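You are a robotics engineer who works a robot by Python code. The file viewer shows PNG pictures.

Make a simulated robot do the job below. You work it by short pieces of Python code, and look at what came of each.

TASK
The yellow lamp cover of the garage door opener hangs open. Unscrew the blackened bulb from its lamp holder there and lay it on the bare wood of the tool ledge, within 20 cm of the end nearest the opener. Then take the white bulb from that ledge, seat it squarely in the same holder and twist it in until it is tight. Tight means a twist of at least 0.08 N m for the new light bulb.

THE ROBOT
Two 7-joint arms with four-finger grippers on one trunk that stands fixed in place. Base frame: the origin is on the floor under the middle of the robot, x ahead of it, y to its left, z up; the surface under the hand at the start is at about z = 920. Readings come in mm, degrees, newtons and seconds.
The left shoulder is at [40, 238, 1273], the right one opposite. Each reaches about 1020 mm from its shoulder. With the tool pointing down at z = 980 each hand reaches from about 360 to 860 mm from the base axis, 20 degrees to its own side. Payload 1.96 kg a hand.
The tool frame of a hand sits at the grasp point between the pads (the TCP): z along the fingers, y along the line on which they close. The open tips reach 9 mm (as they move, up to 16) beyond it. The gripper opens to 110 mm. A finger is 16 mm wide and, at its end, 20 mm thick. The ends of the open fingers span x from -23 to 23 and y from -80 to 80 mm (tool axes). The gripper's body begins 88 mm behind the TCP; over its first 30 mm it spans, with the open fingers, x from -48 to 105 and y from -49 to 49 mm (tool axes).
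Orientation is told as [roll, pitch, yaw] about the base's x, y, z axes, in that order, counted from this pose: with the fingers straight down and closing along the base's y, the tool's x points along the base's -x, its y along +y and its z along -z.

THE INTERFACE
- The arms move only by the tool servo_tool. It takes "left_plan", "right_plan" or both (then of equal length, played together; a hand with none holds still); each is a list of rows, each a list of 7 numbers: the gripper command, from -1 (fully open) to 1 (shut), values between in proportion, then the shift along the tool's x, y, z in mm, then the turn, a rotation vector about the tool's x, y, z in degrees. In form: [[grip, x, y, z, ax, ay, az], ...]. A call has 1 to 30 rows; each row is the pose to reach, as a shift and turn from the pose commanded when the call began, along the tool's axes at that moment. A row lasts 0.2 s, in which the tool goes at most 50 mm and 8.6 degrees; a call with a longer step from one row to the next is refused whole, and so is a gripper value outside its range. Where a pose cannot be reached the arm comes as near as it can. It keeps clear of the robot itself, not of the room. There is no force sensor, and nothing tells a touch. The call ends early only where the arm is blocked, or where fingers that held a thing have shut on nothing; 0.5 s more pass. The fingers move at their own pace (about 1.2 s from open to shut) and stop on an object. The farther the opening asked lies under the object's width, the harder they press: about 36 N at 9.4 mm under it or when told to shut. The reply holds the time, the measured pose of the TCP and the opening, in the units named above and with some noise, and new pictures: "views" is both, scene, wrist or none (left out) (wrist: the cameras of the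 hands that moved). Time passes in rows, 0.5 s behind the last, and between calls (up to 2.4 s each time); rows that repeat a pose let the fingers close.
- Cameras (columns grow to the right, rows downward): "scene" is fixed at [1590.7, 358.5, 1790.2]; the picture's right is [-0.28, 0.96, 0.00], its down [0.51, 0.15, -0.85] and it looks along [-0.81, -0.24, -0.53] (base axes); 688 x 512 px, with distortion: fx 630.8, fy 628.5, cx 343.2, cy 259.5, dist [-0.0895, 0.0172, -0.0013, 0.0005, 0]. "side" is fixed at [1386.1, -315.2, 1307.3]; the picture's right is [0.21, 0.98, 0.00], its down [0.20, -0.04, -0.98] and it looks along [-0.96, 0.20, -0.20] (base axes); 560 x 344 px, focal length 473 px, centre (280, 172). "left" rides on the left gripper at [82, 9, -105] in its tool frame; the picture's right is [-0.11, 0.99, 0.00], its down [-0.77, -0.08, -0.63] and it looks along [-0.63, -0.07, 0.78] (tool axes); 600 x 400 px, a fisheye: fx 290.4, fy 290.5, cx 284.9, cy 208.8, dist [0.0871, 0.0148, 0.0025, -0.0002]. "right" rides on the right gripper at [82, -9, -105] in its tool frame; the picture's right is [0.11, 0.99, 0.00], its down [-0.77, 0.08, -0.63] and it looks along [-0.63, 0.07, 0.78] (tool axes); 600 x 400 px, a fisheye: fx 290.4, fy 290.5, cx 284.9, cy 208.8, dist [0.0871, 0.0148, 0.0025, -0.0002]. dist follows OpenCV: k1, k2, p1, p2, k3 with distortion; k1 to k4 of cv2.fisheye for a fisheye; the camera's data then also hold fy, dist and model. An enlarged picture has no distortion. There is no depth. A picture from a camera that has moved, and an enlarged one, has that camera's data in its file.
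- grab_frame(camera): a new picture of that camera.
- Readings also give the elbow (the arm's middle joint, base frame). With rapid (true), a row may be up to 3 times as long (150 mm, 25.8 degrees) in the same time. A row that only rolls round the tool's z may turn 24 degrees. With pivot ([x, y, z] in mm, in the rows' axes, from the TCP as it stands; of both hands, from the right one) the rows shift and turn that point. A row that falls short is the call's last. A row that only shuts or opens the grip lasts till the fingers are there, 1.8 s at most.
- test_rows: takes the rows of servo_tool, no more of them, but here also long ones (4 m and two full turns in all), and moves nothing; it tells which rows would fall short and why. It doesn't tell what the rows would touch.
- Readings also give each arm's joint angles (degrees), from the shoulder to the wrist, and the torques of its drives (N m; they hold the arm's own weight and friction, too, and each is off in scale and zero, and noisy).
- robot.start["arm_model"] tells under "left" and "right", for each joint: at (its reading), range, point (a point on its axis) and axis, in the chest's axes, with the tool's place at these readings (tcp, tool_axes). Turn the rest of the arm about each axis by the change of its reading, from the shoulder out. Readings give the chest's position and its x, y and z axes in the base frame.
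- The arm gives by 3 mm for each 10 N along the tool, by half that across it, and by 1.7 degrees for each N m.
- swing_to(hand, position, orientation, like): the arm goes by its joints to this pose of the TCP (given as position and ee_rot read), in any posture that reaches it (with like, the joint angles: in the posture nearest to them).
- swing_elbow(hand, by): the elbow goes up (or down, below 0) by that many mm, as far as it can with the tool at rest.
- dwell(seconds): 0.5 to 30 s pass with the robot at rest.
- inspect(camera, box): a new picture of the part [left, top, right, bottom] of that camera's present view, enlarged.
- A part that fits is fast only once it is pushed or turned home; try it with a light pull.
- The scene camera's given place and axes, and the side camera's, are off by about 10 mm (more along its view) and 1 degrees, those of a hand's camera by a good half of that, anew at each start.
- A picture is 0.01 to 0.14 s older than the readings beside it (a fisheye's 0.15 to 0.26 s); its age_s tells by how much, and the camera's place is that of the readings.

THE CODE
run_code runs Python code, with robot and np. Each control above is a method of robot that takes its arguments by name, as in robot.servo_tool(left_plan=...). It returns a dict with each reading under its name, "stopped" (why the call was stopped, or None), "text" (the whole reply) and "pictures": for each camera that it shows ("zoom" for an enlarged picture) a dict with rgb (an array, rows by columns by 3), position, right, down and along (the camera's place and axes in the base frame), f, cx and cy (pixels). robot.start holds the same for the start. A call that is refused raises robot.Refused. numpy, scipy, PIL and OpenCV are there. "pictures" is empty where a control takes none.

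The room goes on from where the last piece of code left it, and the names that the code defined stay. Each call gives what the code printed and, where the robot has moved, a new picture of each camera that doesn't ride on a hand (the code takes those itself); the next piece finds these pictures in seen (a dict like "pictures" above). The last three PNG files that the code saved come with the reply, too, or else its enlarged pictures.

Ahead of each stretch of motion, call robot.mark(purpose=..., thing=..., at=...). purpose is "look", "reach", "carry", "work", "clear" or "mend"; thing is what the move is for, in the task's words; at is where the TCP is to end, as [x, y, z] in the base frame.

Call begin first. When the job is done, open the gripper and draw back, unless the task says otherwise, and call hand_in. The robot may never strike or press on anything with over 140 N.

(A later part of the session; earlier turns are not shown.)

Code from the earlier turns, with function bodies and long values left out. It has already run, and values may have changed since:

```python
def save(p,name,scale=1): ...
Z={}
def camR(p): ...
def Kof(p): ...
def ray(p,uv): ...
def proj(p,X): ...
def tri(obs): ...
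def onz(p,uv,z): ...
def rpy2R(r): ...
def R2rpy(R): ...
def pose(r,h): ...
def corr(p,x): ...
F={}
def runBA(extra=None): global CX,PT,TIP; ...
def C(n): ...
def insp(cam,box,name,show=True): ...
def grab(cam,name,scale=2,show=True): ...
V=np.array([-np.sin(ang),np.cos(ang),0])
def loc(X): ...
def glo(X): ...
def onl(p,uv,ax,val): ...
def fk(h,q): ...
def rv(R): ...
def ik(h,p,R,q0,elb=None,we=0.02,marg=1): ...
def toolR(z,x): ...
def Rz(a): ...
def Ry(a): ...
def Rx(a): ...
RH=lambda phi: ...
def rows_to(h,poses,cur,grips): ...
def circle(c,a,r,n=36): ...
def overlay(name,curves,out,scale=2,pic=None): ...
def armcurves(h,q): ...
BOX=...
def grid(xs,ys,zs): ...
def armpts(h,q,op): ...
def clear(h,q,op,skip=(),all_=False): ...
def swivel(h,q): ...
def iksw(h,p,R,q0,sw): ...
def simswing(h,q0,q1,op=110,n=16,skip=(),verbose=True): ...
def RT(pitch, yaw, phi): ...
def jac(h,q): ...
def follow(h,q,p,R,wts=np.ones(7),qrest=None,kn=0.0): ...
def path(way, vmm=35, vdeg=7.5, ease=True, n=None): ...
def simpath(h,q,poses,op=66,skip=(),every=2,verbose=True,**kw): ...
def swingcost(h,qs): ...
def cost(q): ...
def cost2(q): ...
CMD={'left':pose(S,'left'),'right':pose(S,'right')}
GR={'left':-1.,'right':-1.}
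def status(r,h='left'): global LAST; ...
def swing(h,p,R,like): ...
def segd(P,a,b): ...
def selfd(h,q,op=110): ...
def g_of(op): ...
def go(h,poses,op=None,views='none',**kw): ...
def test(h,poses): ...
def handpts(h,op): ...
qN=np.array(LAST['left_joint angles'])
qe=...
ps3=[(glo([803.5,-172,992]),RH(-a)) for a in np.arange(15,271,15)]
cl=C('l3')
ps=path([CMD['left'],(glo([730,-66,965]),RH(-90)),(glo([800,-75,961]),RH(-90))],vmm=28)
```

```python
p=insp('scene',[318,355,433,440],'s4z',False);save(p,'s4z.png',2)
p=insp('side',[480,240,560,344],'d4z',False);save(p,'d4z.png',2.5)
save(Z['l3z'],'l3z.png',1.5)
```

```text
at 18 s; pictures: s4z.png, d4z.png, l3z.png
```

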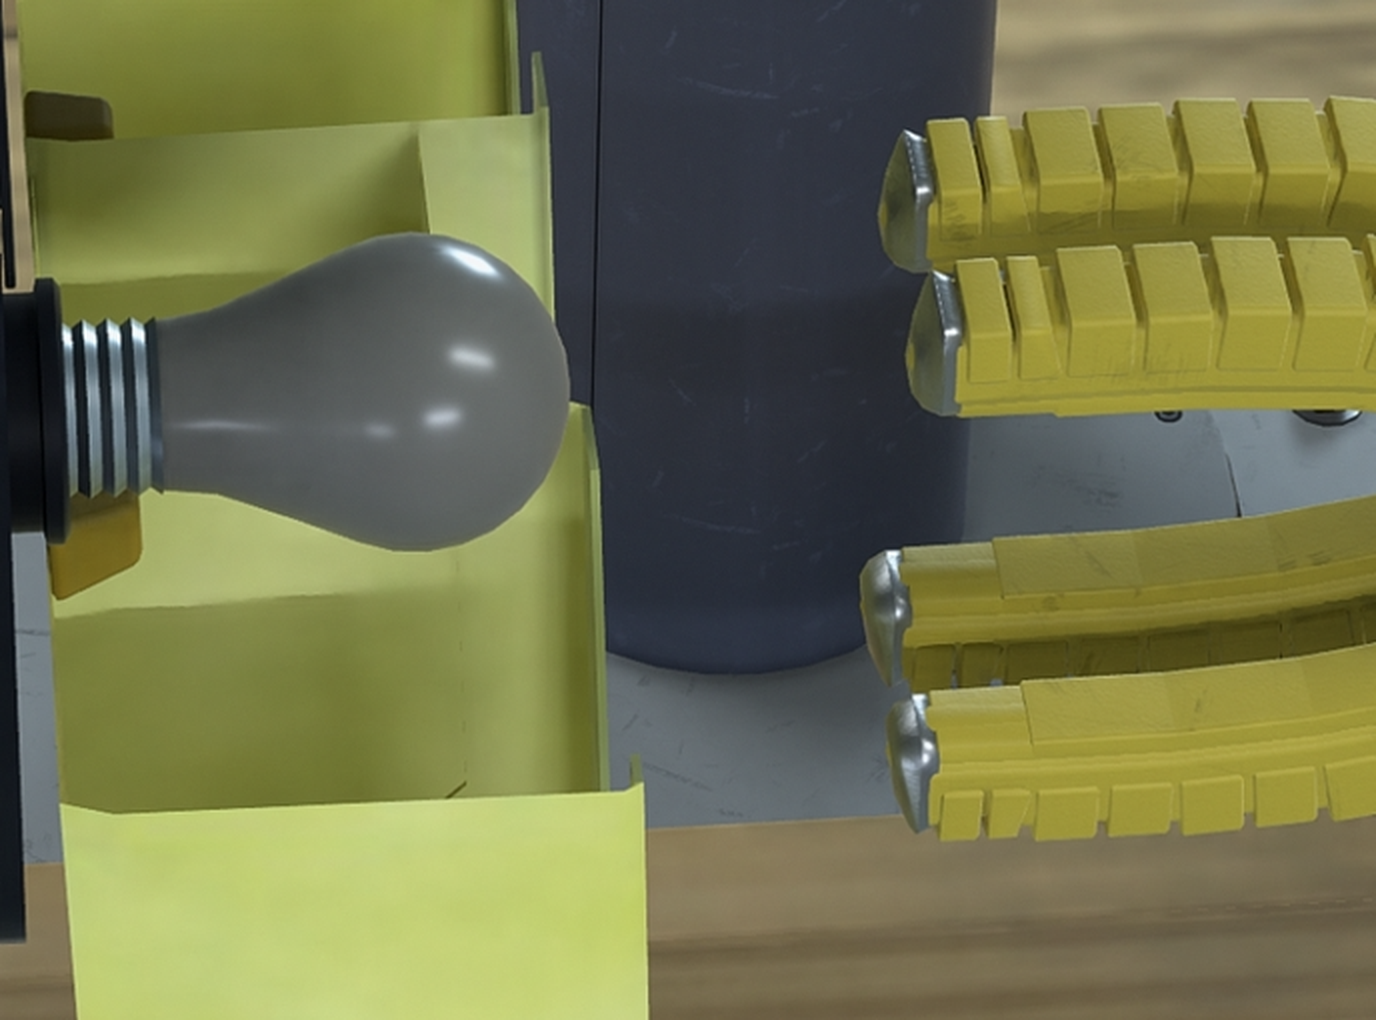

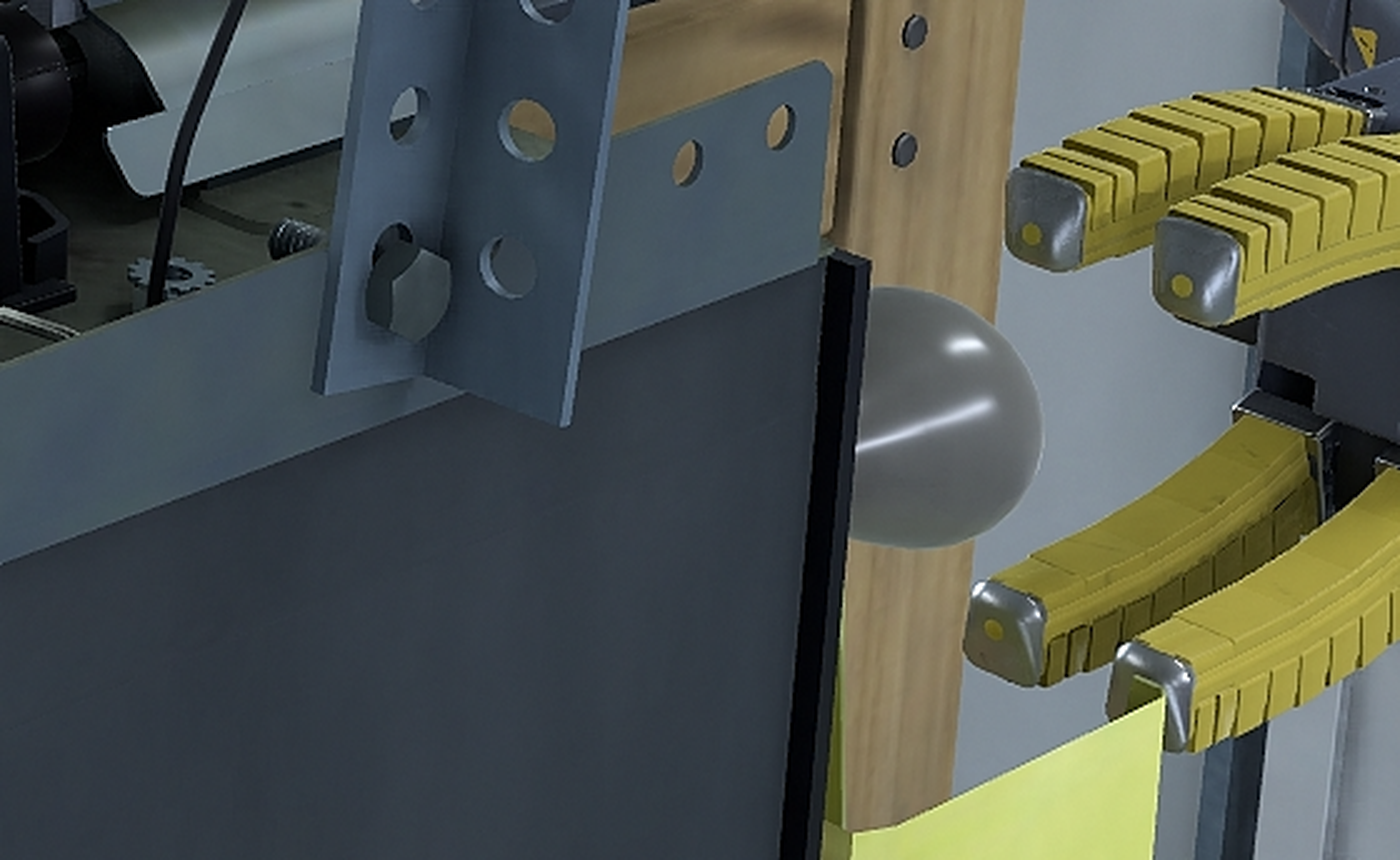

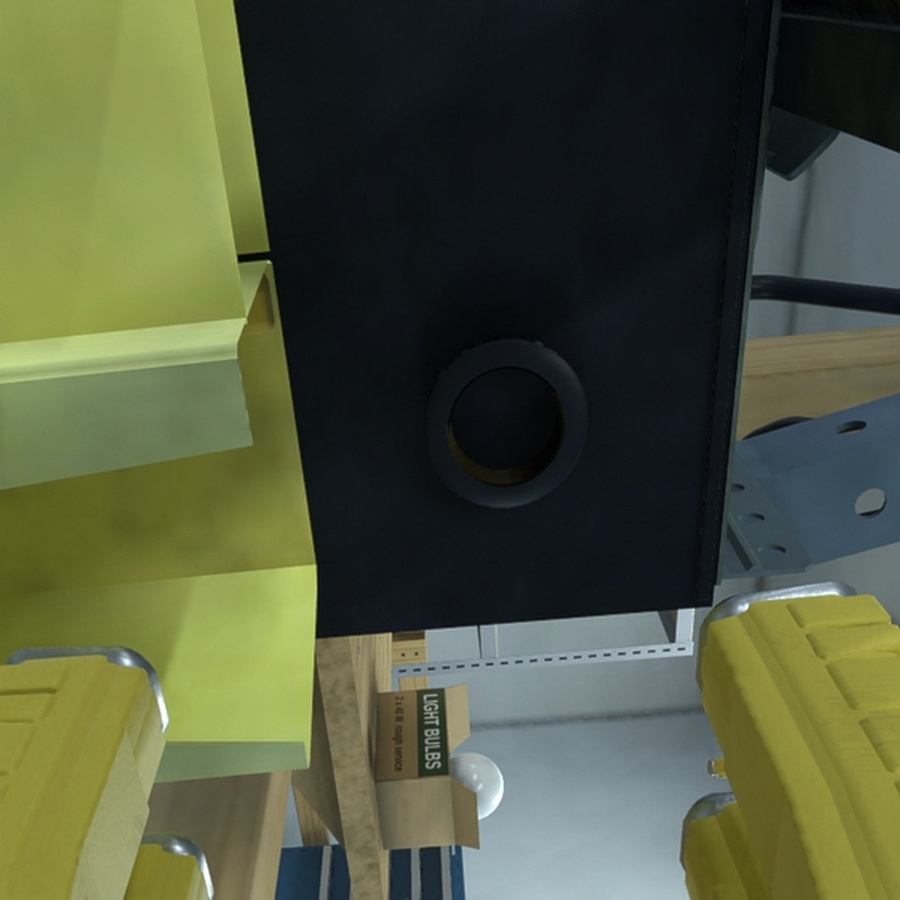

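```python
def sc(uv,s): return ((uv[0]+.5)/s-.5,(uv[1]+.5)/s-.5)
F['cA']=[('s4z',sc((643,783),2)),('d4z',sc((1164,690),2.5)),('l4z',(213,198))]
F['cB']=[('s4z',sc((636,755),2)),('d4z',sc((1135,677),2.5)),('l4z',(216,221))]
F['cC']=[('s4z',sc((60,803),2)),('d4z',sc((853,833),2.5)),('l4z',(224,145))]
F['cD']=[('s4z',sc((597,468),2)),('l4z',(246,440))]
F['cE']=[('s4z',sc((590,403),2)),('l4z',(244,404))]
F['cG']=[('s4z',sc((548,112),2)),('l4z',(265,543)),('l3z',sc((237,357),1.5))]
F['cH']=[('s4z',sc((539,52),2)),('l4z',(267,570)),('l3z',sc((251,446),1.5))]
F.pop('covTR')
F['dark']=[('z_holder2',(464,233)),('d4z',sc((910,417),2.5)),('l4z',(377,270.5))]
F['holder2']=[('l4z',(358,506)),('l3z',sc((508,424),1.5))]
F['white'].append(('l3z',sc((471,787),1.5)))
F['f7'].append(('l4z',(553,110)));F['f6'].append(('l4z',(538,101)))
F['n6'].append(('l3z',sc((774,550),1.5)));F['n5'].append(('l3z',sc((753,517),1.5)))
F['bFTR'].append(('l3z',sc((448,775),1.5)));F['bFTL'].append(('l3z',sc((445,688),1.5)));F['flRF'].append(('l3z',sc((477,793),1.5)));F['flRB'].append(('l3z',sc((480,848),1.5)))
hp=Z['l4z']['hp']
F['tA']=[('s4z',sc((880,222),2)),('d4z',sc((1031,235),2.5))]
F['tB']=[('s4z',sc((907,365),2)),('d4z',sc((1181,287),2.5))]
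F['tC']=[('s4z',sc((861,598),2)),('d4z',sc((994,629),2.5))]
def extra(P,cp):
    a,b,c=[hp[1].T@(P[k]-hp[0]) for k in('tA','tB','tC')]
    return [(a[0]+b[0])/2/.4,(a[1]+c[1])/2/.4,(a[0]-c[0])/.4,(a[1]-b[1])/.4,(a[2]-b[2])/.3,(a[2]-c[2])/.3,(a[2]-15.5)/1]
s=runBA(extra);print(CX,TIP)
for k in PT: print(k,loc(PT[k]).round(1),[ (proj(C(n),PT[k])[0]-uv).round(1).tolist() for n,uv in F[k]])
print([hp[1].T@(PT[k]-hp[0]) for k in('tA','tB','tC')])
for a,b in [('n0','n6'),('f0','f7'),('n0','f0'),('n6','f7'),('cH','cA'),('bFTL','bFTR')]:
    d=PT[b]-PT[a];print(a,b,np.degrees(np.arctan2(d[1],d[0])),np.linalg.norm(d))
```

```text
rms 2.5882382390673415 max 22.559993861167225 260
{'scene': array([ 6.135, -8.358, 11.633, -1.32 , -0.681, -0.114]), 'side': array([-1.806, -2.602, -8.51 ,  0.125, -0.24 ,  0.364]), 'left': array([-5.868,  5.256, -9.735, -0.389,  0.506, -0.571]), 'right': array([-0.994, -3.22 , 14.594,  0.189,  0.084, -0.069])} [15.495 71.005  7.663]
n0 [ 600.3 -523.8 1069.6] [[-0.7, -0.5], [0.5, -0.2]]
n1 [ 600.4 -500.9 1069.6] [[-0.4, -0.0], [0.3, -0.6]]
n2 [ 601.1 -477.4 1069.6] [[-0.4, -0.0], [0.2, -0.5]]
n3 [ 601.6 -432.8 1069.8] [[-0.0, 0.3], [-0.0, -0.4]]
n4 [ 601.3 -299.1 1069.5] [[-0.3, 0.4], [0.1, -1.5]]
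n5 [ 600.5 -274.4 1069.2] [[-0.1, 0.5], [-0.3, -0.9], [0.6, -0.0]]
n6 [ 600.3 -250.5 1069.2] [[-0.2, -0.2], [0.1, -1.1], [0.2, -0.2]]
f0 [ 833.5 -525.2 1068.9] [[-0.9, 0.2], [0.4, -1.2]]
f1 [ 832.5 -501.8 1069. ] [[-1.0, -0.3], [0.6, -0.8]]
f2 [ 832.5 -477.7 1069.4] [[-0.6, -0.0], [0.3, -0.7]]
f3 [ 832.  -433.5 1070. ] [[0.4, 0.4], [-0.3, 0.1]]
f6 [ 831.9 -274.1 1074.4] [[1.1, 0.4], [0.3, 1.1], [-6.4, 0.2]]
f7 [ 832.  -250.2 1074.7] [[1.4, 0.9], [-0.2, 2.3], [-1.7, 0.3]]
bFTL [ 326.6 -656.7  967.5] [[-1.2, -0.5], [-0.2, 0.8], [1.1, -0.7], [0.3, 0.2]]
bFTR [ 327.8 -543.1  967.2] [[0.7, 0.3], [-0.5, 0.5], [-0.2, 0.0], [1.5, -0.1]]
bFBL [ 326.7 -657.3  918.1] [[0.2, -0.1], [-0.1, 0.4]]
bFBR [ 327.3 -544.1  917.9] [[0.0, 0.0], [-0.0, -0.1]]
bBTL [ 270.1 -656.3  967.8] [[0.8, -0.4], [-0.9, 0.6], [0.2, 0.3]]
flLB [ 275.8 -671.2  983.9] [[-0.7, -0.5], [0.9, 0.6], [-0.1, -0.1]]
flLF [ 321.9 -671.2  984.5] [[0.5, 0.1], [-0.3, 0.3]]
flRB [ 277.  -528.8  984.3] [[0.2, 0.6], [-0.6, -0.1], [0.1, -0.3], [0.7, -0.7]]
flRF [ 322.4 -529.5  984.4] [[1.9, -0.2], [-0.4, 0.1], [-0.6, 0.2], [0.5, -0.9]]
ledgeC [ 239.5 -500.4  917.5] [[-0.1, 0.3], [-0.5, -0.6], [0.3, -0.0]]
screw [ 419.  -550.4  918. ] [[-0.3, 0.2], [0.3, -0.1]]
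white [ 298.8 -570.   980.2] [[0.9, -0.3], [0.3, -0.3], [-0.6, 0.2], [-0.4, -0.8]]
dark [ 805.9 -164.   992.6] [[0.6, 0.0], [-2.4, -0.6], [-0.4, -1.4]]
railTN [ 718.  -310.2 1100.1] [[0.2, 0.6], [-0.4, -0.6]]
railTF [ 739.6 -310.3 1099.7] [[-0.2, -0.8], [0.5, 0.9]]
railB1 [ 734.4 -296.6 1085. ] [[0.1, 0.4], [-0.3, -0.4]]
railB2 [ 734.4 -247.2 1084.3] [[-0.2, -0.8], [0.6, 1.0]]
postBL [414.9 309.7 903.8] [[-0.5, -0.1], [0.4, -0.0]]
postBR [414.1 397.1 903.1] [[-1.5, -0.1], [0.9, 0.0]]
postFR [501.  396.3 902.9] [[1.8, -0.3], [-1.3, -0.8]]
postFL [501.1 309.  903.2] [[0.3, -0.0], [-0.3, -0.1]]
trolL [ 774.9  188.4 1091.1] [[0.6, 0.1], [-0.9, -0.0]]
trolR [ 774.2  235.4 1091.3] [[-0.5, -0.0], [0.6, 0.0]]
cA [ 841.3 -132.4  944.8] [[-0.2, -0.5], [0.4, -0.2], [-0.5, -0.1]]
cB [ 835.5 -132.7  944.7] [[0.4, -0.9], [-0.7, -0.0], [-0.6, -0.8]]
cC [ 836.8 -219.3  942.4] [[-0.2, 0.7], [0.7, 0.9], [1.6, 1.4]]
cD [ 764.6 -130.9  943.3] [[0.9, -25.5], [-3.8, -3.0]]
cE [ 774.8 -133.6  946.2] [[-0.8, 24.2], [3.6, 2.8]]
cG [ 695.5 -132.4  943.8] [[-1.1, 0.7], [-0.9, 27.1], [0.9, -0.8]]
cH [ 681.5 -132.5  943.5] [[-1.2, 2.3], [-0.2, 22.0], [1.2, -0.3]]
holder2 [ 655.4 -211.9  991.1] [[0.3, -0.0], [-0.2, 0.0]]
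tA [ 785.1  -91.1 1002.3] [[0.4, -1.0], [-0.3, 1.6]]
tB [ 815.2  -91.2 1002.2] [[0.6, -1.1], [0.1, 1.9]]
tC [784.8 -91.1 920. ] [[-0.0, 2.0], [-1.0, -1.9]]
[array([-14.844,  41.33 ,  16.719]), array([15.286, 41.376, 16.807]), array([-14.914, -40.973,  16.687])]
n0 n6 111.19804005172072 273.382376016435
f0 f7 111.5257880068693 275.05628791705107
n0 f0 20.86030055434944 233.2633419750619
n6 f7 21.25605081534741 231.75045211091
cH cA 21.23113041969863 159.82479517689225
bFTL bFTR 110.57204104528356 113.56222233827422
at 18 s; pictures: none, as the robot has not moved
```

```python
F['cD']=[('s4z',sc((597,468),2)),('l4z',(244,404))]
F['cE']=[('s4z',sc((590,403),2)),('l4z',(246,440))]
F['cG']=[('s4z',sc((548,112),2)),('l4z',(267,570)),('l3z',sc((237,357),1.5))]
F['cH']=[('s4z',sc((539,52),2)),('l3z',sc((251,446),1.5))]
F['f6']=F['f6'][:2]
s=runBA(extra);print(CX,TIP)
for k in ['dark','white','holder2','cA','cB','cC','cD','cE','cG','cH','railTN','railTF','trolL','ledgeC','postFL','f7','tA','tB','tC']: print(k,loc(PT[k]).round(1),[ (proj(C(n),PT[k])[0]-uv).round(1).tolist() for n,uv in F[k]])
for a,b in [('n0','n6'),('f0','f7'),('n0','f0'),('n6','f7'),('cH','cA'),('bFTL','bFTR')]:
    d=PT[b]-PT[a];print(a,b,np.degrees(np.arctan2(d[1],d[0])).round(2),np.linalg.norm(d).round(1))
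def ontool(n,uv,ax,val,hp=None):
    hp=hp or Z[n]['hp'];o,d=ray(C(n),uv);o=hp[1].T@(o-hp[0]);d=hp[1].T@d;return (o+d*(val-o[ax])/d[ax]).round(1)
print('outer edge (scene), near finger upper, far top edge x=9')
for uv in [(960,260),(1036,256),(1122,246),(1195,242),(1273,237),(1349,238)]: print(ontool('s4z',sc(uv,2),0,9.5,hp))
print('near top edge x=21')
for uv in [(968,325),(1050,322),(1130,315),(1205,310),(1283,307),(1360,307)]: print(ontool('s4z',sc(uv,2),0,21,hp))
print('hand cam outer/inner')
for uv in [(805,283),(862,350),(915,440),(960,535),(988,640),(367,313),(320,365),(285,430),(250,520),(216,640)]: print(ontool('l4',sc(uv,2),0,22))
for uv in [(722,300),(740,400),(752,500),(757,600),(757,700),(440,350),(415,430),(402,520),(400,600),(410,700)]: print('in',ontool('l4',sc(uv,2),0,8))
for k in ('cB','cD','cA'): print(k,loc(PT[k]-PT['dark']),np.linalg.norm(loc(PT[k]-PT['dark'])[[0,2]]))
# rail's lower edges from the two hand pictures
def line2d(obs):
    A=[];b=[]
    for n,uv in obs:
        o,d=ray(C(n),uv);o=loc(o)[[0,2]];d=loc(d)[[0,2]];nn=np.array([-d[1],d[0]])/np.linalg.norm(d);A.append(nn);b.append(nn@o)
    return np.linalg.lstsq(np.array(A),np.array(b),rcond=None)[0]
print('rail lower edge robot side',line2d([('l3',sc((1195,312),2)),('l3',sc((900,145),2)),('l4',sc((1060,795),2))]))
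for uv in [(1060,795),(1085,795),(1150,795),(1180,795),(760,235),(790,232)]: print(uv,onl(C('l4'),sc(uv,2),0,729))
```

```text
rms 0.9318941866807267 max 9.765985259669378 293
{'scene': array([ 5.6  , -8.72 , 11.397, -1.335, -0.663, -0.132]), 'side': array([-3.124, -1.443, -7.933,  0.196, -0.157,  0.351]), 'left': array([-6.482,  4.978, -7.889, -0.282,  0.618, -0.417]), 'right': array([ 0.037, -2.301, 15.163,  0.174,  0.078, -0.015])} [15.47  71.031  7.691]
dark [ 805.7 -164.1  992.4] [[0.5, 0.2], [-2.1, -0.6], [-0.1, -0.9]]
white [ 300.3 -569.8  980.9] [[0.7, -0.3], [0.4, -0.5], [-0.6, 0.3], [-0.7, -0.5]]
holder2 [ 654.8 -213.8  991.2] [[0.5, -0.0], [-0.3, 0.0]]
cA [ 841.1 -132.6  944.7] [[-0.4, -0.8], [0.7, -0.4], [-0.7, -0.1]]
cB [ 835.4 -132.8  944.6] [[0.2, -1.1], [-0.3, -0.2], [-0.8, -0.7]]
cC [ 836.7 -219.5  942.4] [[-0.5, 0.3], [1.3, 0.7], [0.8, 1.4]]
cD [ 777.3 -132.6  945.2] [[0.1, -0.3], [-0.2, -0.2]]
cE [ 762.8 -132.2  944.4] [[-0.2, 0.6], [0.5, 0.4]]
cG [ 695.4 -132.3  944. ] [[-0.7, 0.0], [-1.9, 2.9], [0.9, -0.8]]
cH [ 681.4 -132.2  943.6] [[-0.1, 1.8], [0.9, 0.6]]
railTN [ 717.6 -310.4 1099.8] [[0.2, 0.6], [-0.4, -0.7]]
railTF [ 739.2 -310.6 1099.4] [[-0.2, -0.8], [0.5, 0.8]]
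trolL [ 773.4  189.1 1090. ] [[0.5, 0.1], [-0.7, -0.0]]
ledgeC [ 241.1 -500.3  918.3] [[-0.3, 0.4], [-0.4, -0.6], [0.3, -0.1]]
postFL [500.9 309.9 903.5] [[0.2, -0.0], [-0.1, -0.1]]
f7 [ 831.7 -250.5 1074.5] [[1.2, 0.7], [-0.1, 2.0], [-1.6, 0.3]]
tA [ 784.9  -91.2 1002.2] [[0.4, -1.0], [-0.1, 1.5]]
tB [ 815.1  -91.3 1002.2] [[0.5, -1.1], [0.3, 1.8]]
tC [784.7 -91.1 919.9] [[-0.1, 1.8], [-0.7, -1.9]]
n0 n6 111.13 273.3
f0 f7 111.51 275.2
n0 f0 20.79 233.1
n6 f7 21.25 231.4
cH cA 21.08 159.8
bFTL bFTR 110.57 113.4
outer edge (scene), near finger upper, far top edge x=9
[ 9.5 56.1  9. ]
[ 9.5 56.1 -2.4]
[  9.5  57.1 -15.1]
[  9.5  57.1 -26. ]
[  9.5  57.3 -37.7]
[  9.5  56.2 -49.2]
near top edge x=21
[21.  54.2  9.4]
[21.  53.9 -2.8]
[ 21.   54.4 -14.6]
[ 21.   54.6 -25.7]
[ 21.   54.3 -37.3]
[ 21.   53.5 -48.8]
hand cam outer/inner
[22.  53.7  7.4]
[ 22.   55.7 -22.1]
[ 22.   54.3 -48.8]
[ 22.   52.3 -68.6]
[ 22.   48.4 -84.8]
[ 22.  -52.7  10.6]
[ 22.  -57.5 -11.5]
[ 22.  -57.1 -33.6]
[ 22.  -54.7 -56.4]
[ 22.  -51.1 -78.6]
in [ 8.  38.4 26.8]
in [  8.   32.8 -17.5]
in [  8.   28.5 -45.8]
in [  8.   24.8 -66.1]
in [  8.   21.5 -82. ]
in [  8.  -37.2  12.5]
in [  8.  -37.2 -19.4]
in [  8.  -34.5 -45.1]
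in [  8.  -31.3 -62.4]
in [  8.  -26.5 -79.7]
cB [ 29.682  31.32  -47.821] 56.283889081786
cD [-28.378  31.537 -47.237] 55.105582562123104
cA [ 35.406  31.556 -47.708] 59.411077413542735
rail lower edge robot side [ 684.25  1109.038]
(1060, 795) [ 729.    16.4 1076.8]
(1085, 795) [ 729.    18.3 1084.2]
(1150, 795) [ 729.    23.8 1104.2]
(1180, 795) [ 729.    26.6 1113.9]
(760, 235) [ 729.  -336.3 1083.1]
(790, 232) [ 729.  -339.7 1106.1]
at 18 s; pictures: none, as the robot has not moved
```

```python
BOX['gate']=([455,-500,800],[502,313,899]);BOX['post']=([408,309,0],[502,401,904]);BOX['trolley']=([730,186,1066],[775,262,1092]);BOX['railtop']=([713,-315,1070],[743,2000,1101])
r=robot.swing_elbow(hand='left',by=-85);status(r)
pb=loc(PT['dark'])
ps=path([CMD['left'],(glo([804,-92,986]),RH(-35)),(glo([pb[0],-108,pb[2]]),RH(0))],vmm=20,vdeg=8)
q,w=simpath('left',np.array(LAST['left_joint angles']),ps,every=3);print(w)
if w[0]>=5 and abs(swivel('left',q))<30:
    r=go('left',ps)
    p=insp('left',[190,70,400,230],'l5z');p['hp']=pose(LAST,'left');save(p,'l5z.png',1.5)
    p=insp('scene',[318,345,433,430],'s5z',False);save(p,'s5z.png',2)
    p=insp('side',[480,240,560,344],'d5z',False);save(p,'d5z.png',2.5)
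```

```text
t 20.3 stop None left loc [799.5 -73.9 960.8] err [-0.5  1.1 -0.2] [ 0.   0.1 -0. ] open 67.2
   q [ 43.   19.9 -10.1  48.1 -94.9  89.  -25.6] sw 24 elb [462. 230. 991.] tq [30.49, 7.48, 3.13, 11.34, 1.48, 0.84, 0.16] [(23, 'elbow', 'gate'), (31, 'fore0', 'gate'), (37, 'upper', 'gate')]
0 [800. -76. 963.] [ 43.  20. -10.  48. -95.  89. -28.] err 0.0 sw 24 [465. 231. 990.] (24, 'elbow', 'gate')
3 [802. -81. 974.] [ 44.  20. -11.  49. -95.  88. -47.] err 0.0 sw 24 [467. 229. 992.] (26, 'elbow', 'gate')
6 [803. -88. 983.] [ 44.  20. -11.  50. -95.  87. -67.] err 0.0 sw 24 [470. 226. 995.] (23, 'fore', 'tube')
9 [805. -97. 989.] [ 45.  19. -11.  50. -95.  86. -88.] err 0.0 sw 24 [472. 222. 998.] (18, 'fore', 'tube')
12 [ 806. -107.  992.] [  46.   19.  -12.   50.  -95.   86. -108.] err 0.0 sw 23 [ 474.  216. 1000.] (15, 'fore', 'tube')
13 [ 806. -108.  992.] [  46.   18.  -12.   50.  -95.   86. -111.] err 0.0 sw 23 [ 474.  215. 1000.] (15, 'fore', 'tube')
(15, 'fore', 'tube', 12)
t 23.5 stop None left loc [ 806.7 -106.9  991.5] err [ 1.1  1.1 -0.9] [0.1 0.1 0.2] open 67.2
   q [  45.8   18.8  -13.    49.2  -93.2   85.  -111.5] sw 24 elb [475. 219. 999.] tq [32.29, 6.03, 5.66, 11.17, 1.24, 0.73, 0.13] [(16, 'fore', 'tube'), (24, 'fing', 'cover'), (31, 'body', 'tube')]
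at 24 s; pictures: scene, side, l5z.png, s5z.png, d5z.png
```

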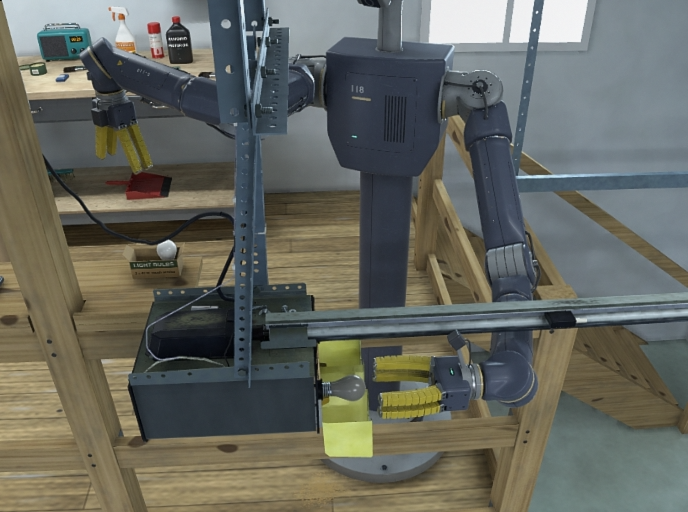

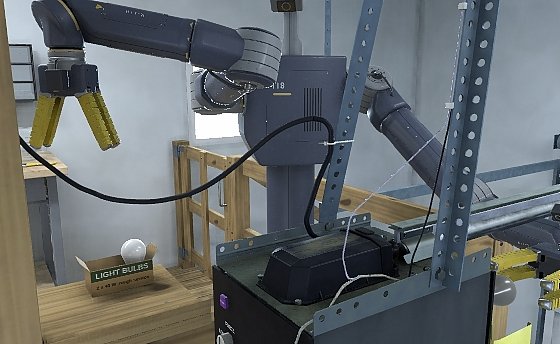

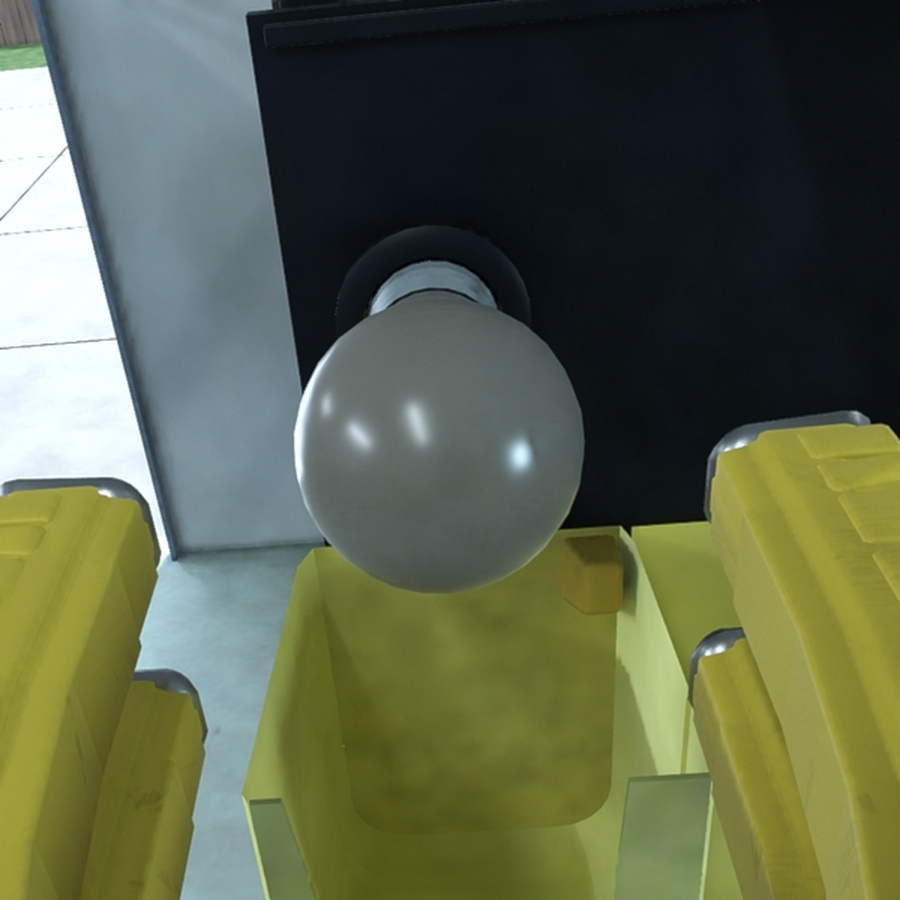

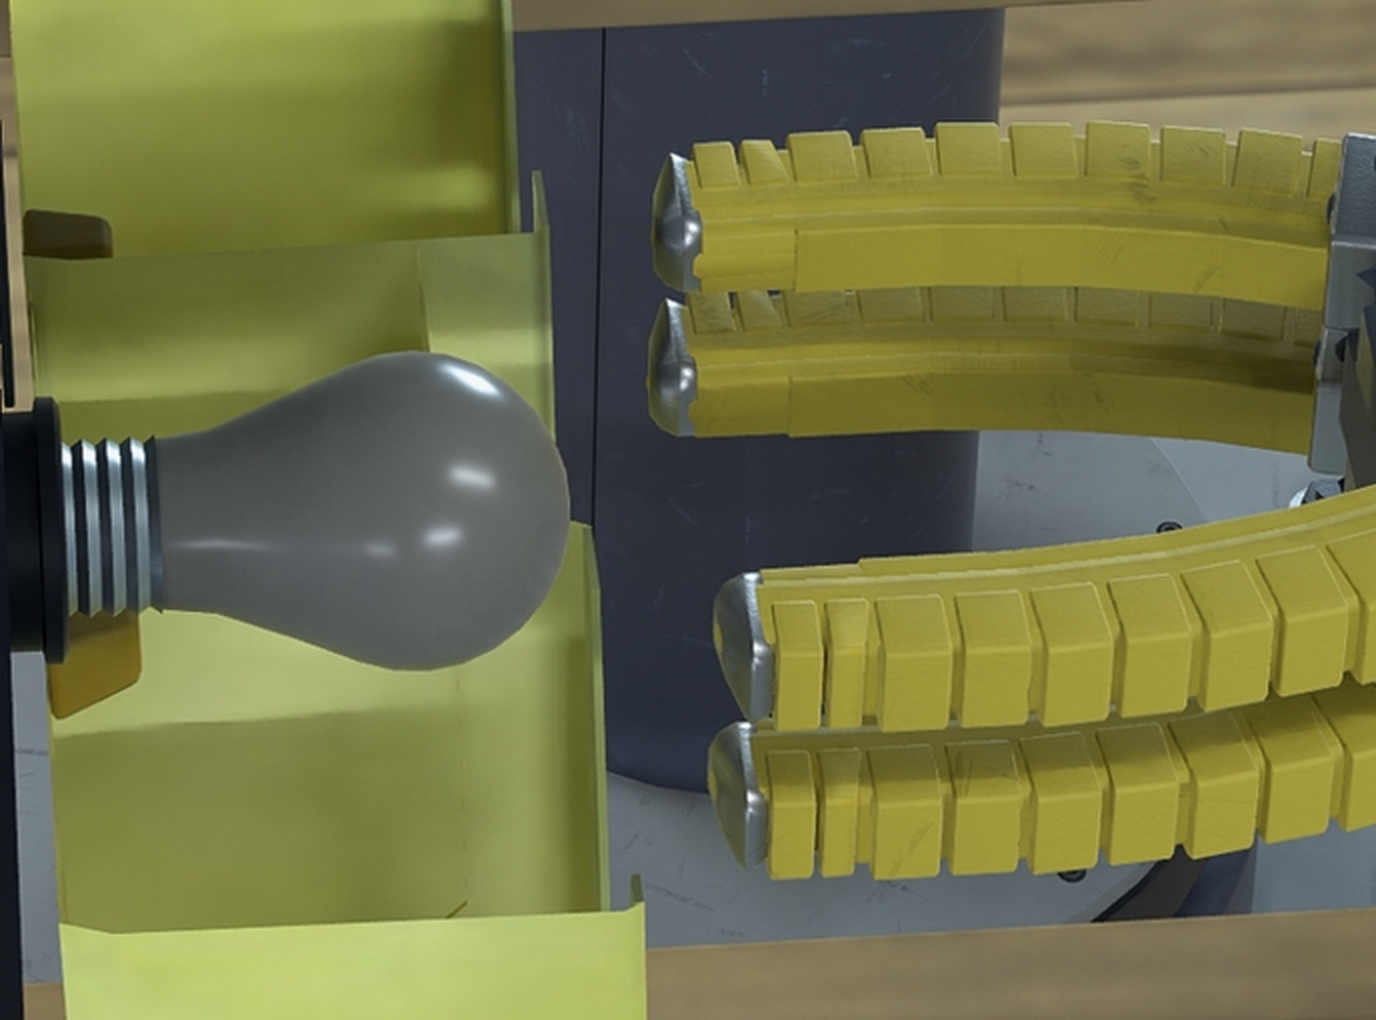

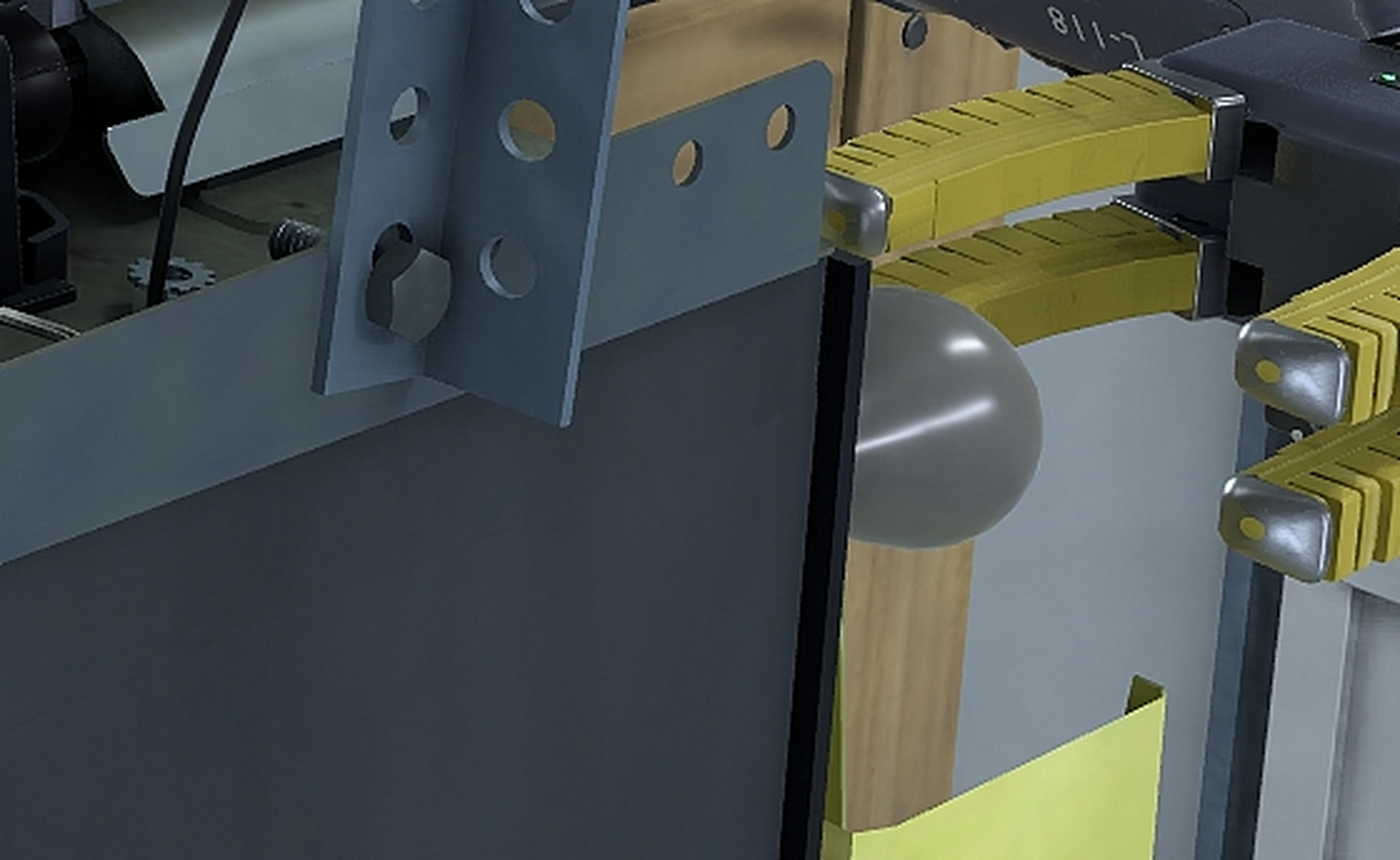

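```python
hp5=Z['l5z']['hp']
T=[tri([(C('s5z'),sc(a,2)),(C('d5z'),sc(b,2.5))]) for a,b in [((654,228),(838,217)),((717,632),(1267,371)),((712,782),(1250,527))]]
for X,e in T: print(loc(X).round(1),hp5[1].T@(X-hp5[0]),e)
print('mid',loc((T[0][0]+T[2][0])/2),'tcp',loc(hp5[0]))
X,e=tri([(C('z_holder2'),(464,233)),(C('d4z'),sc((910,417),2.5))]);print('globe fixed cams',loc(X),e)
X,e=tri([(C('l4z'),(377,270.5)),(C('l5z'),sc((439,446),1.5))]);print('globe hand cams',loc(X),e)
def sphere_ray(p,pts):
    D=np.array([ray(p,uv)[1] for uv in pts]);m=np.linalg.lstsq(D,np.ones(len(D)),rcond=None)[0];c=1/np.linalg.norm(m)
    return np.array(p['position']),m*c,np.arccos(c)
for n,s_,pts in [('s5z',2,[(420,351),(500,377),(552,437),(569,510),(548,590),(490,651),(420,670)]),('d5z',2.5,[(900,286),(975,306),(1025,358),(1043,425),(1025,492),(975,537),(915,548)]),('l5z',1.5,[(294,440),(310,510),(365,570),(440,593),(520,568),(570,505),(585,435),(560,365),(318,365)])]:
    o,d,a=sphere_ray(C(n),[sc(uv,s_) for uv in pts]);k=(PT['dark']-o)@d
    print(n,'r',k*np.sin(a),loc(o+d*k))
# bulb axis from the scene and hand views
def planeN(p,a,b):
    n=np.cross(ray(p,a)[1],ray(p,b)[1]);return n/np.linalg.norm(n)
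n1=planeN(C('z_holder2'),(464,233.5),(162,249.5));n2=planeN(C('l5z'),sc((439,446),1.5),sc((432.5,320),1.5))
ax=np.cross(n1,n2);ax/=np.linalg.norm(ax);print('axis',loc(ax),np.degrees(n1@V),np.degrees(n2@V))
```

```text
[ 764.1 -123.5 1007.3] [15.963 42.603 16.608] [0.3, 0.3]
[ 848.1 -123.9 1007.3] [ 15.655 -41.378  17.099] [0.2, 0.2]
[ 848.3 -123.9  977.1] [-14.52  -41.507  17.06 ] [0.0, 0.0]
mid [ 806.229 -123.708  992.236] tcp [ 806.75  -106.873  991.5  ]
globe fixed cams [ 806.506 -164.233  992.83 ] [0.3, 0.3]
globe hand cams [ 805.476 -163.088  992.154] [0.3, 0.3]
s5z r 23.379284927887095 [ 805.591 -164.124  992.542]
d5z r 23.356618184080904 [ 805.234 -164.353  992.512]
l5z r 23.3039860280449 [ 805.259 -163.529  991.247]
axis [-0.003 -1.     0.001] 0.14913402282220345 0.17036090157194683
at 24 s; pictures: none, as the robot has not moved
```

```python
PG=np.array([805.2,-162.0,992.8])
ps=path([CMD['left'],(glo(PG),RH(0))],vmm=16)
r=go('left',ps+[ps[-1]],op=[66]*(len(ps)-2)+[58,58,42])
def look(tag,side=False):
    p=insp('left',[190,90,400,260],'l'+tag,False);p['hp']=pose(LAST,'left');save(p,'l'+tag+'.png',1.5)
    p=insp('scene',[310,345,425,430],'s'+tag,False);p['hp']=pose(LAST,'left');save(p,'s'+tag+'.png',2)
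    p=insp('side',[480,240,560,344],'d'+tag,False);p['hp']=pose(LAST,'left')
    if side: save(p,'d'+tag+'.png',2.5)
look('6',True)
```

```text
t 25.8 stop None left loc [ 805.2 -162.   991.7] err [-0.  -0.  -1.1] [-0.   0.3  0.3] open 43.1
   q [  48.2   14.   -13.    45.5  -95.4   82.4 -111.5] sw 21 elb [ 481.  174. 1010.] tq [34.0, 3.63, 4.5, 10.34, 1.28, 0.68, 0.06] [(15, 'fore', 'tube'), (23, 'fing', 'cover'), (31, 'body', 'tube')]
at 26 s; pictures: scene, side, l6.png, s6.png, d6.png
```

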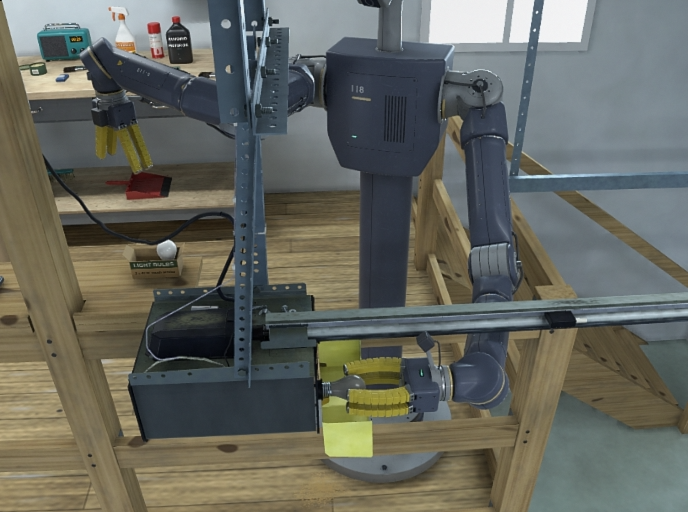

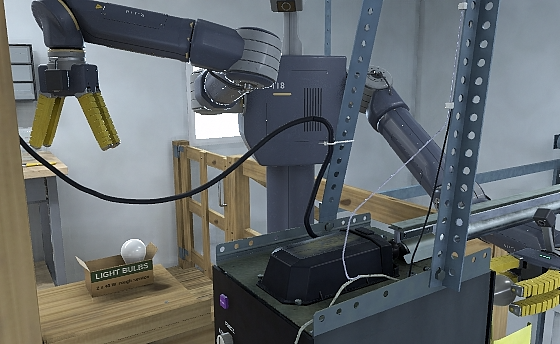

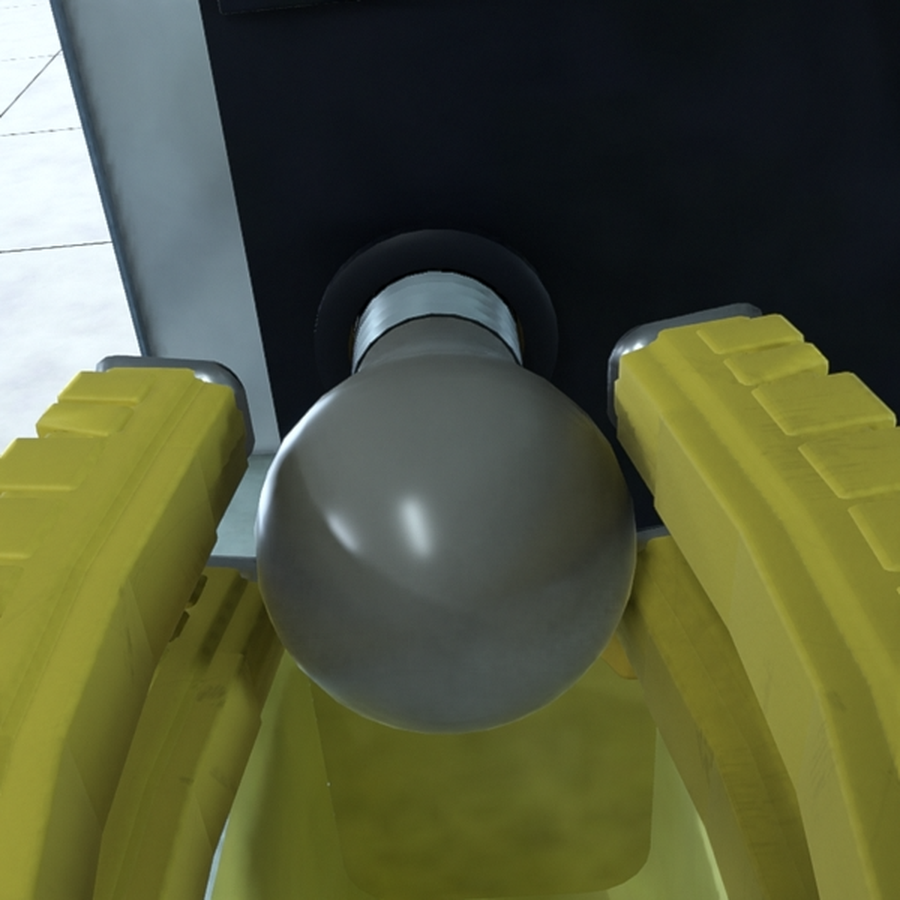

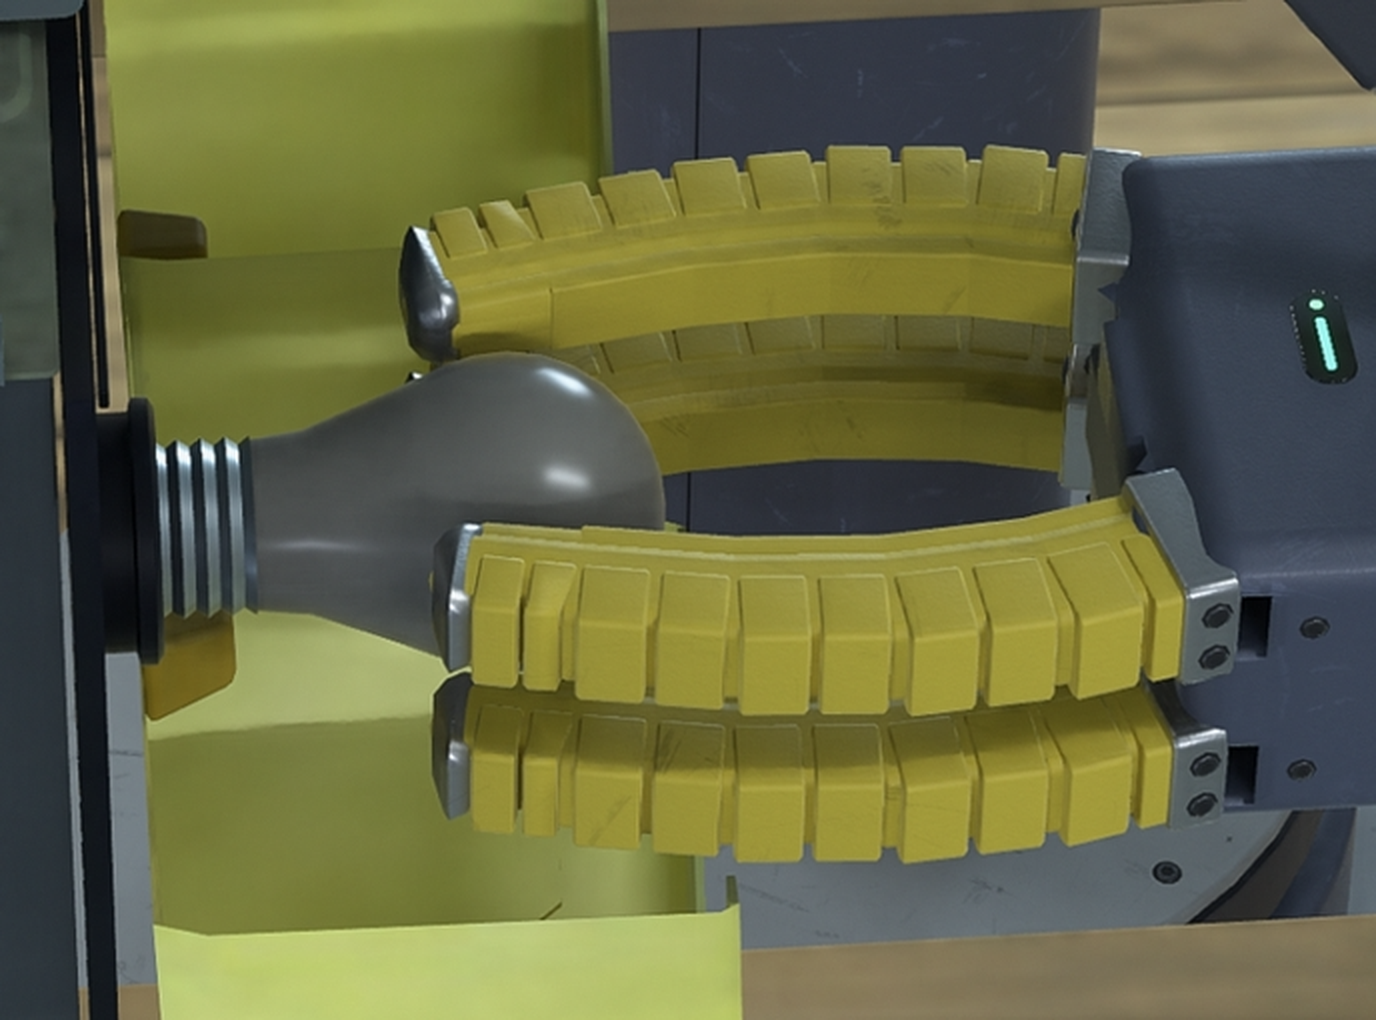

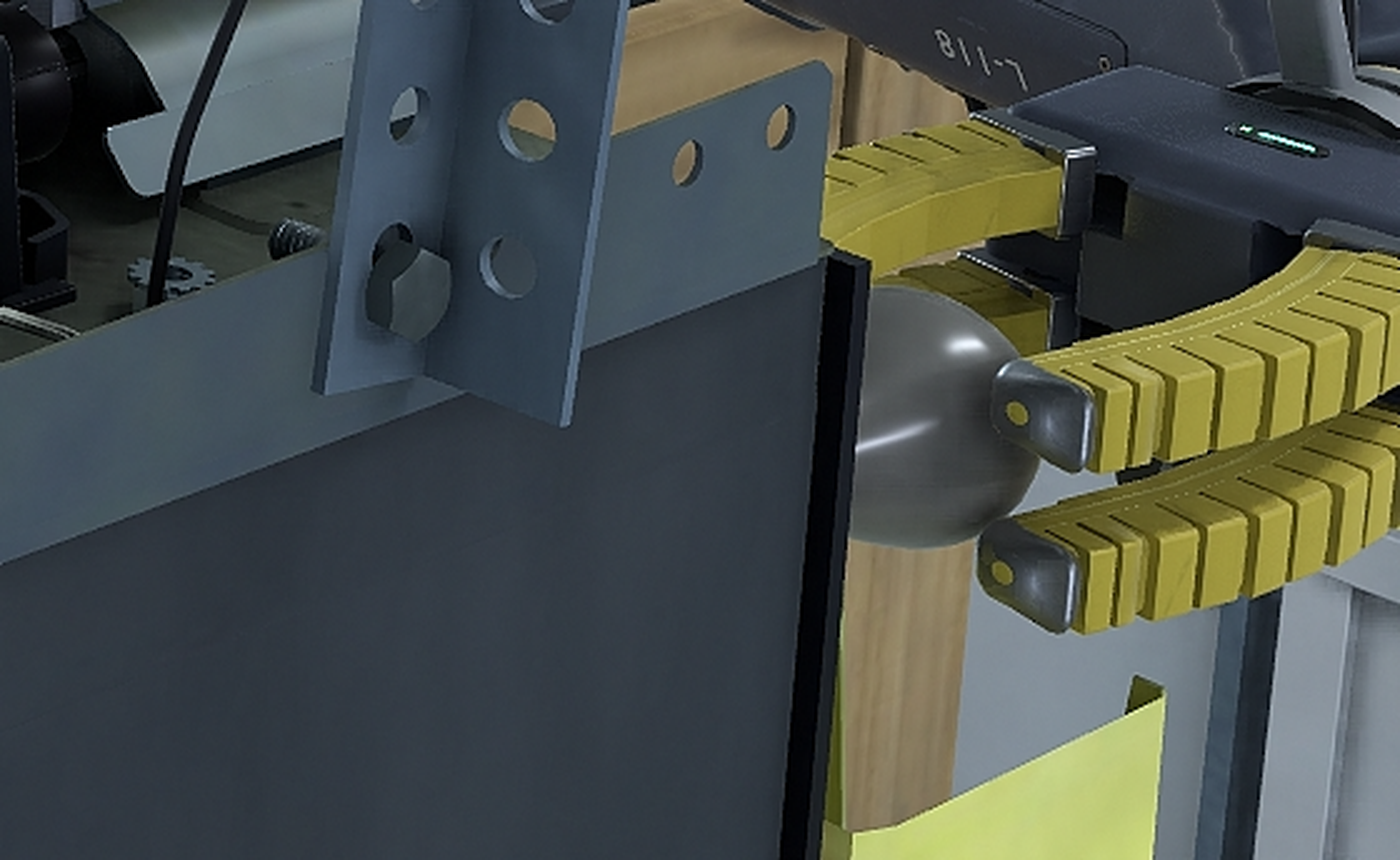

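```python
r=go('left',[CMD['left']],op=36)
look('7')
for uv in [(528,190),(600,178),(675,163),(748,154),(828,147)]: print(ontool('s6',sc(uv,2),0,22))
for uv in [(645,845),(725,852),(800,862),(877,858)]: print(ontool('s6',sc(uv,2),0,-21))
for uv in [(1016,413),(1001,574)]: print(ontool('d6',sc(uv,2.5),2,16))
```

```text
t 26.6 stop None left loc [ 804.9 -162.   991.6] err [-0.3 -0.  -1.2] [-0.   0.2  0.1] open 37.2
   q [  48.1   14.   -13.    45.6  -95.4   82.5 -111.5] sw 21 elb [ 481.  174. 1010.] tq [32.7, 5.16, 4.83, 10.56, 1.29, 0.51, 0.11] [(15, 'fore', 'tube'), (22, 'fing', 'cover'), (31, 'body', 'tube')]
[22.  45.9 -4.8]
[ 22.   47.8 -16.1]
[ 22.   50.3 -27.8]
[ 22.   51.5 -39.2]
[ 22.   52.2 -51.7]
[-21.  -47.4 -14.2]
[-21.  -49.6 -25.7]
[-21.  -52.3 -36.3]
[-21.  -52.3 -47.6]
[ 15.8 -28.8  16. ]
[-14.3 -28.9  16. ]
at 27 s; pictures: scene, side, l7.png, s7.png
```

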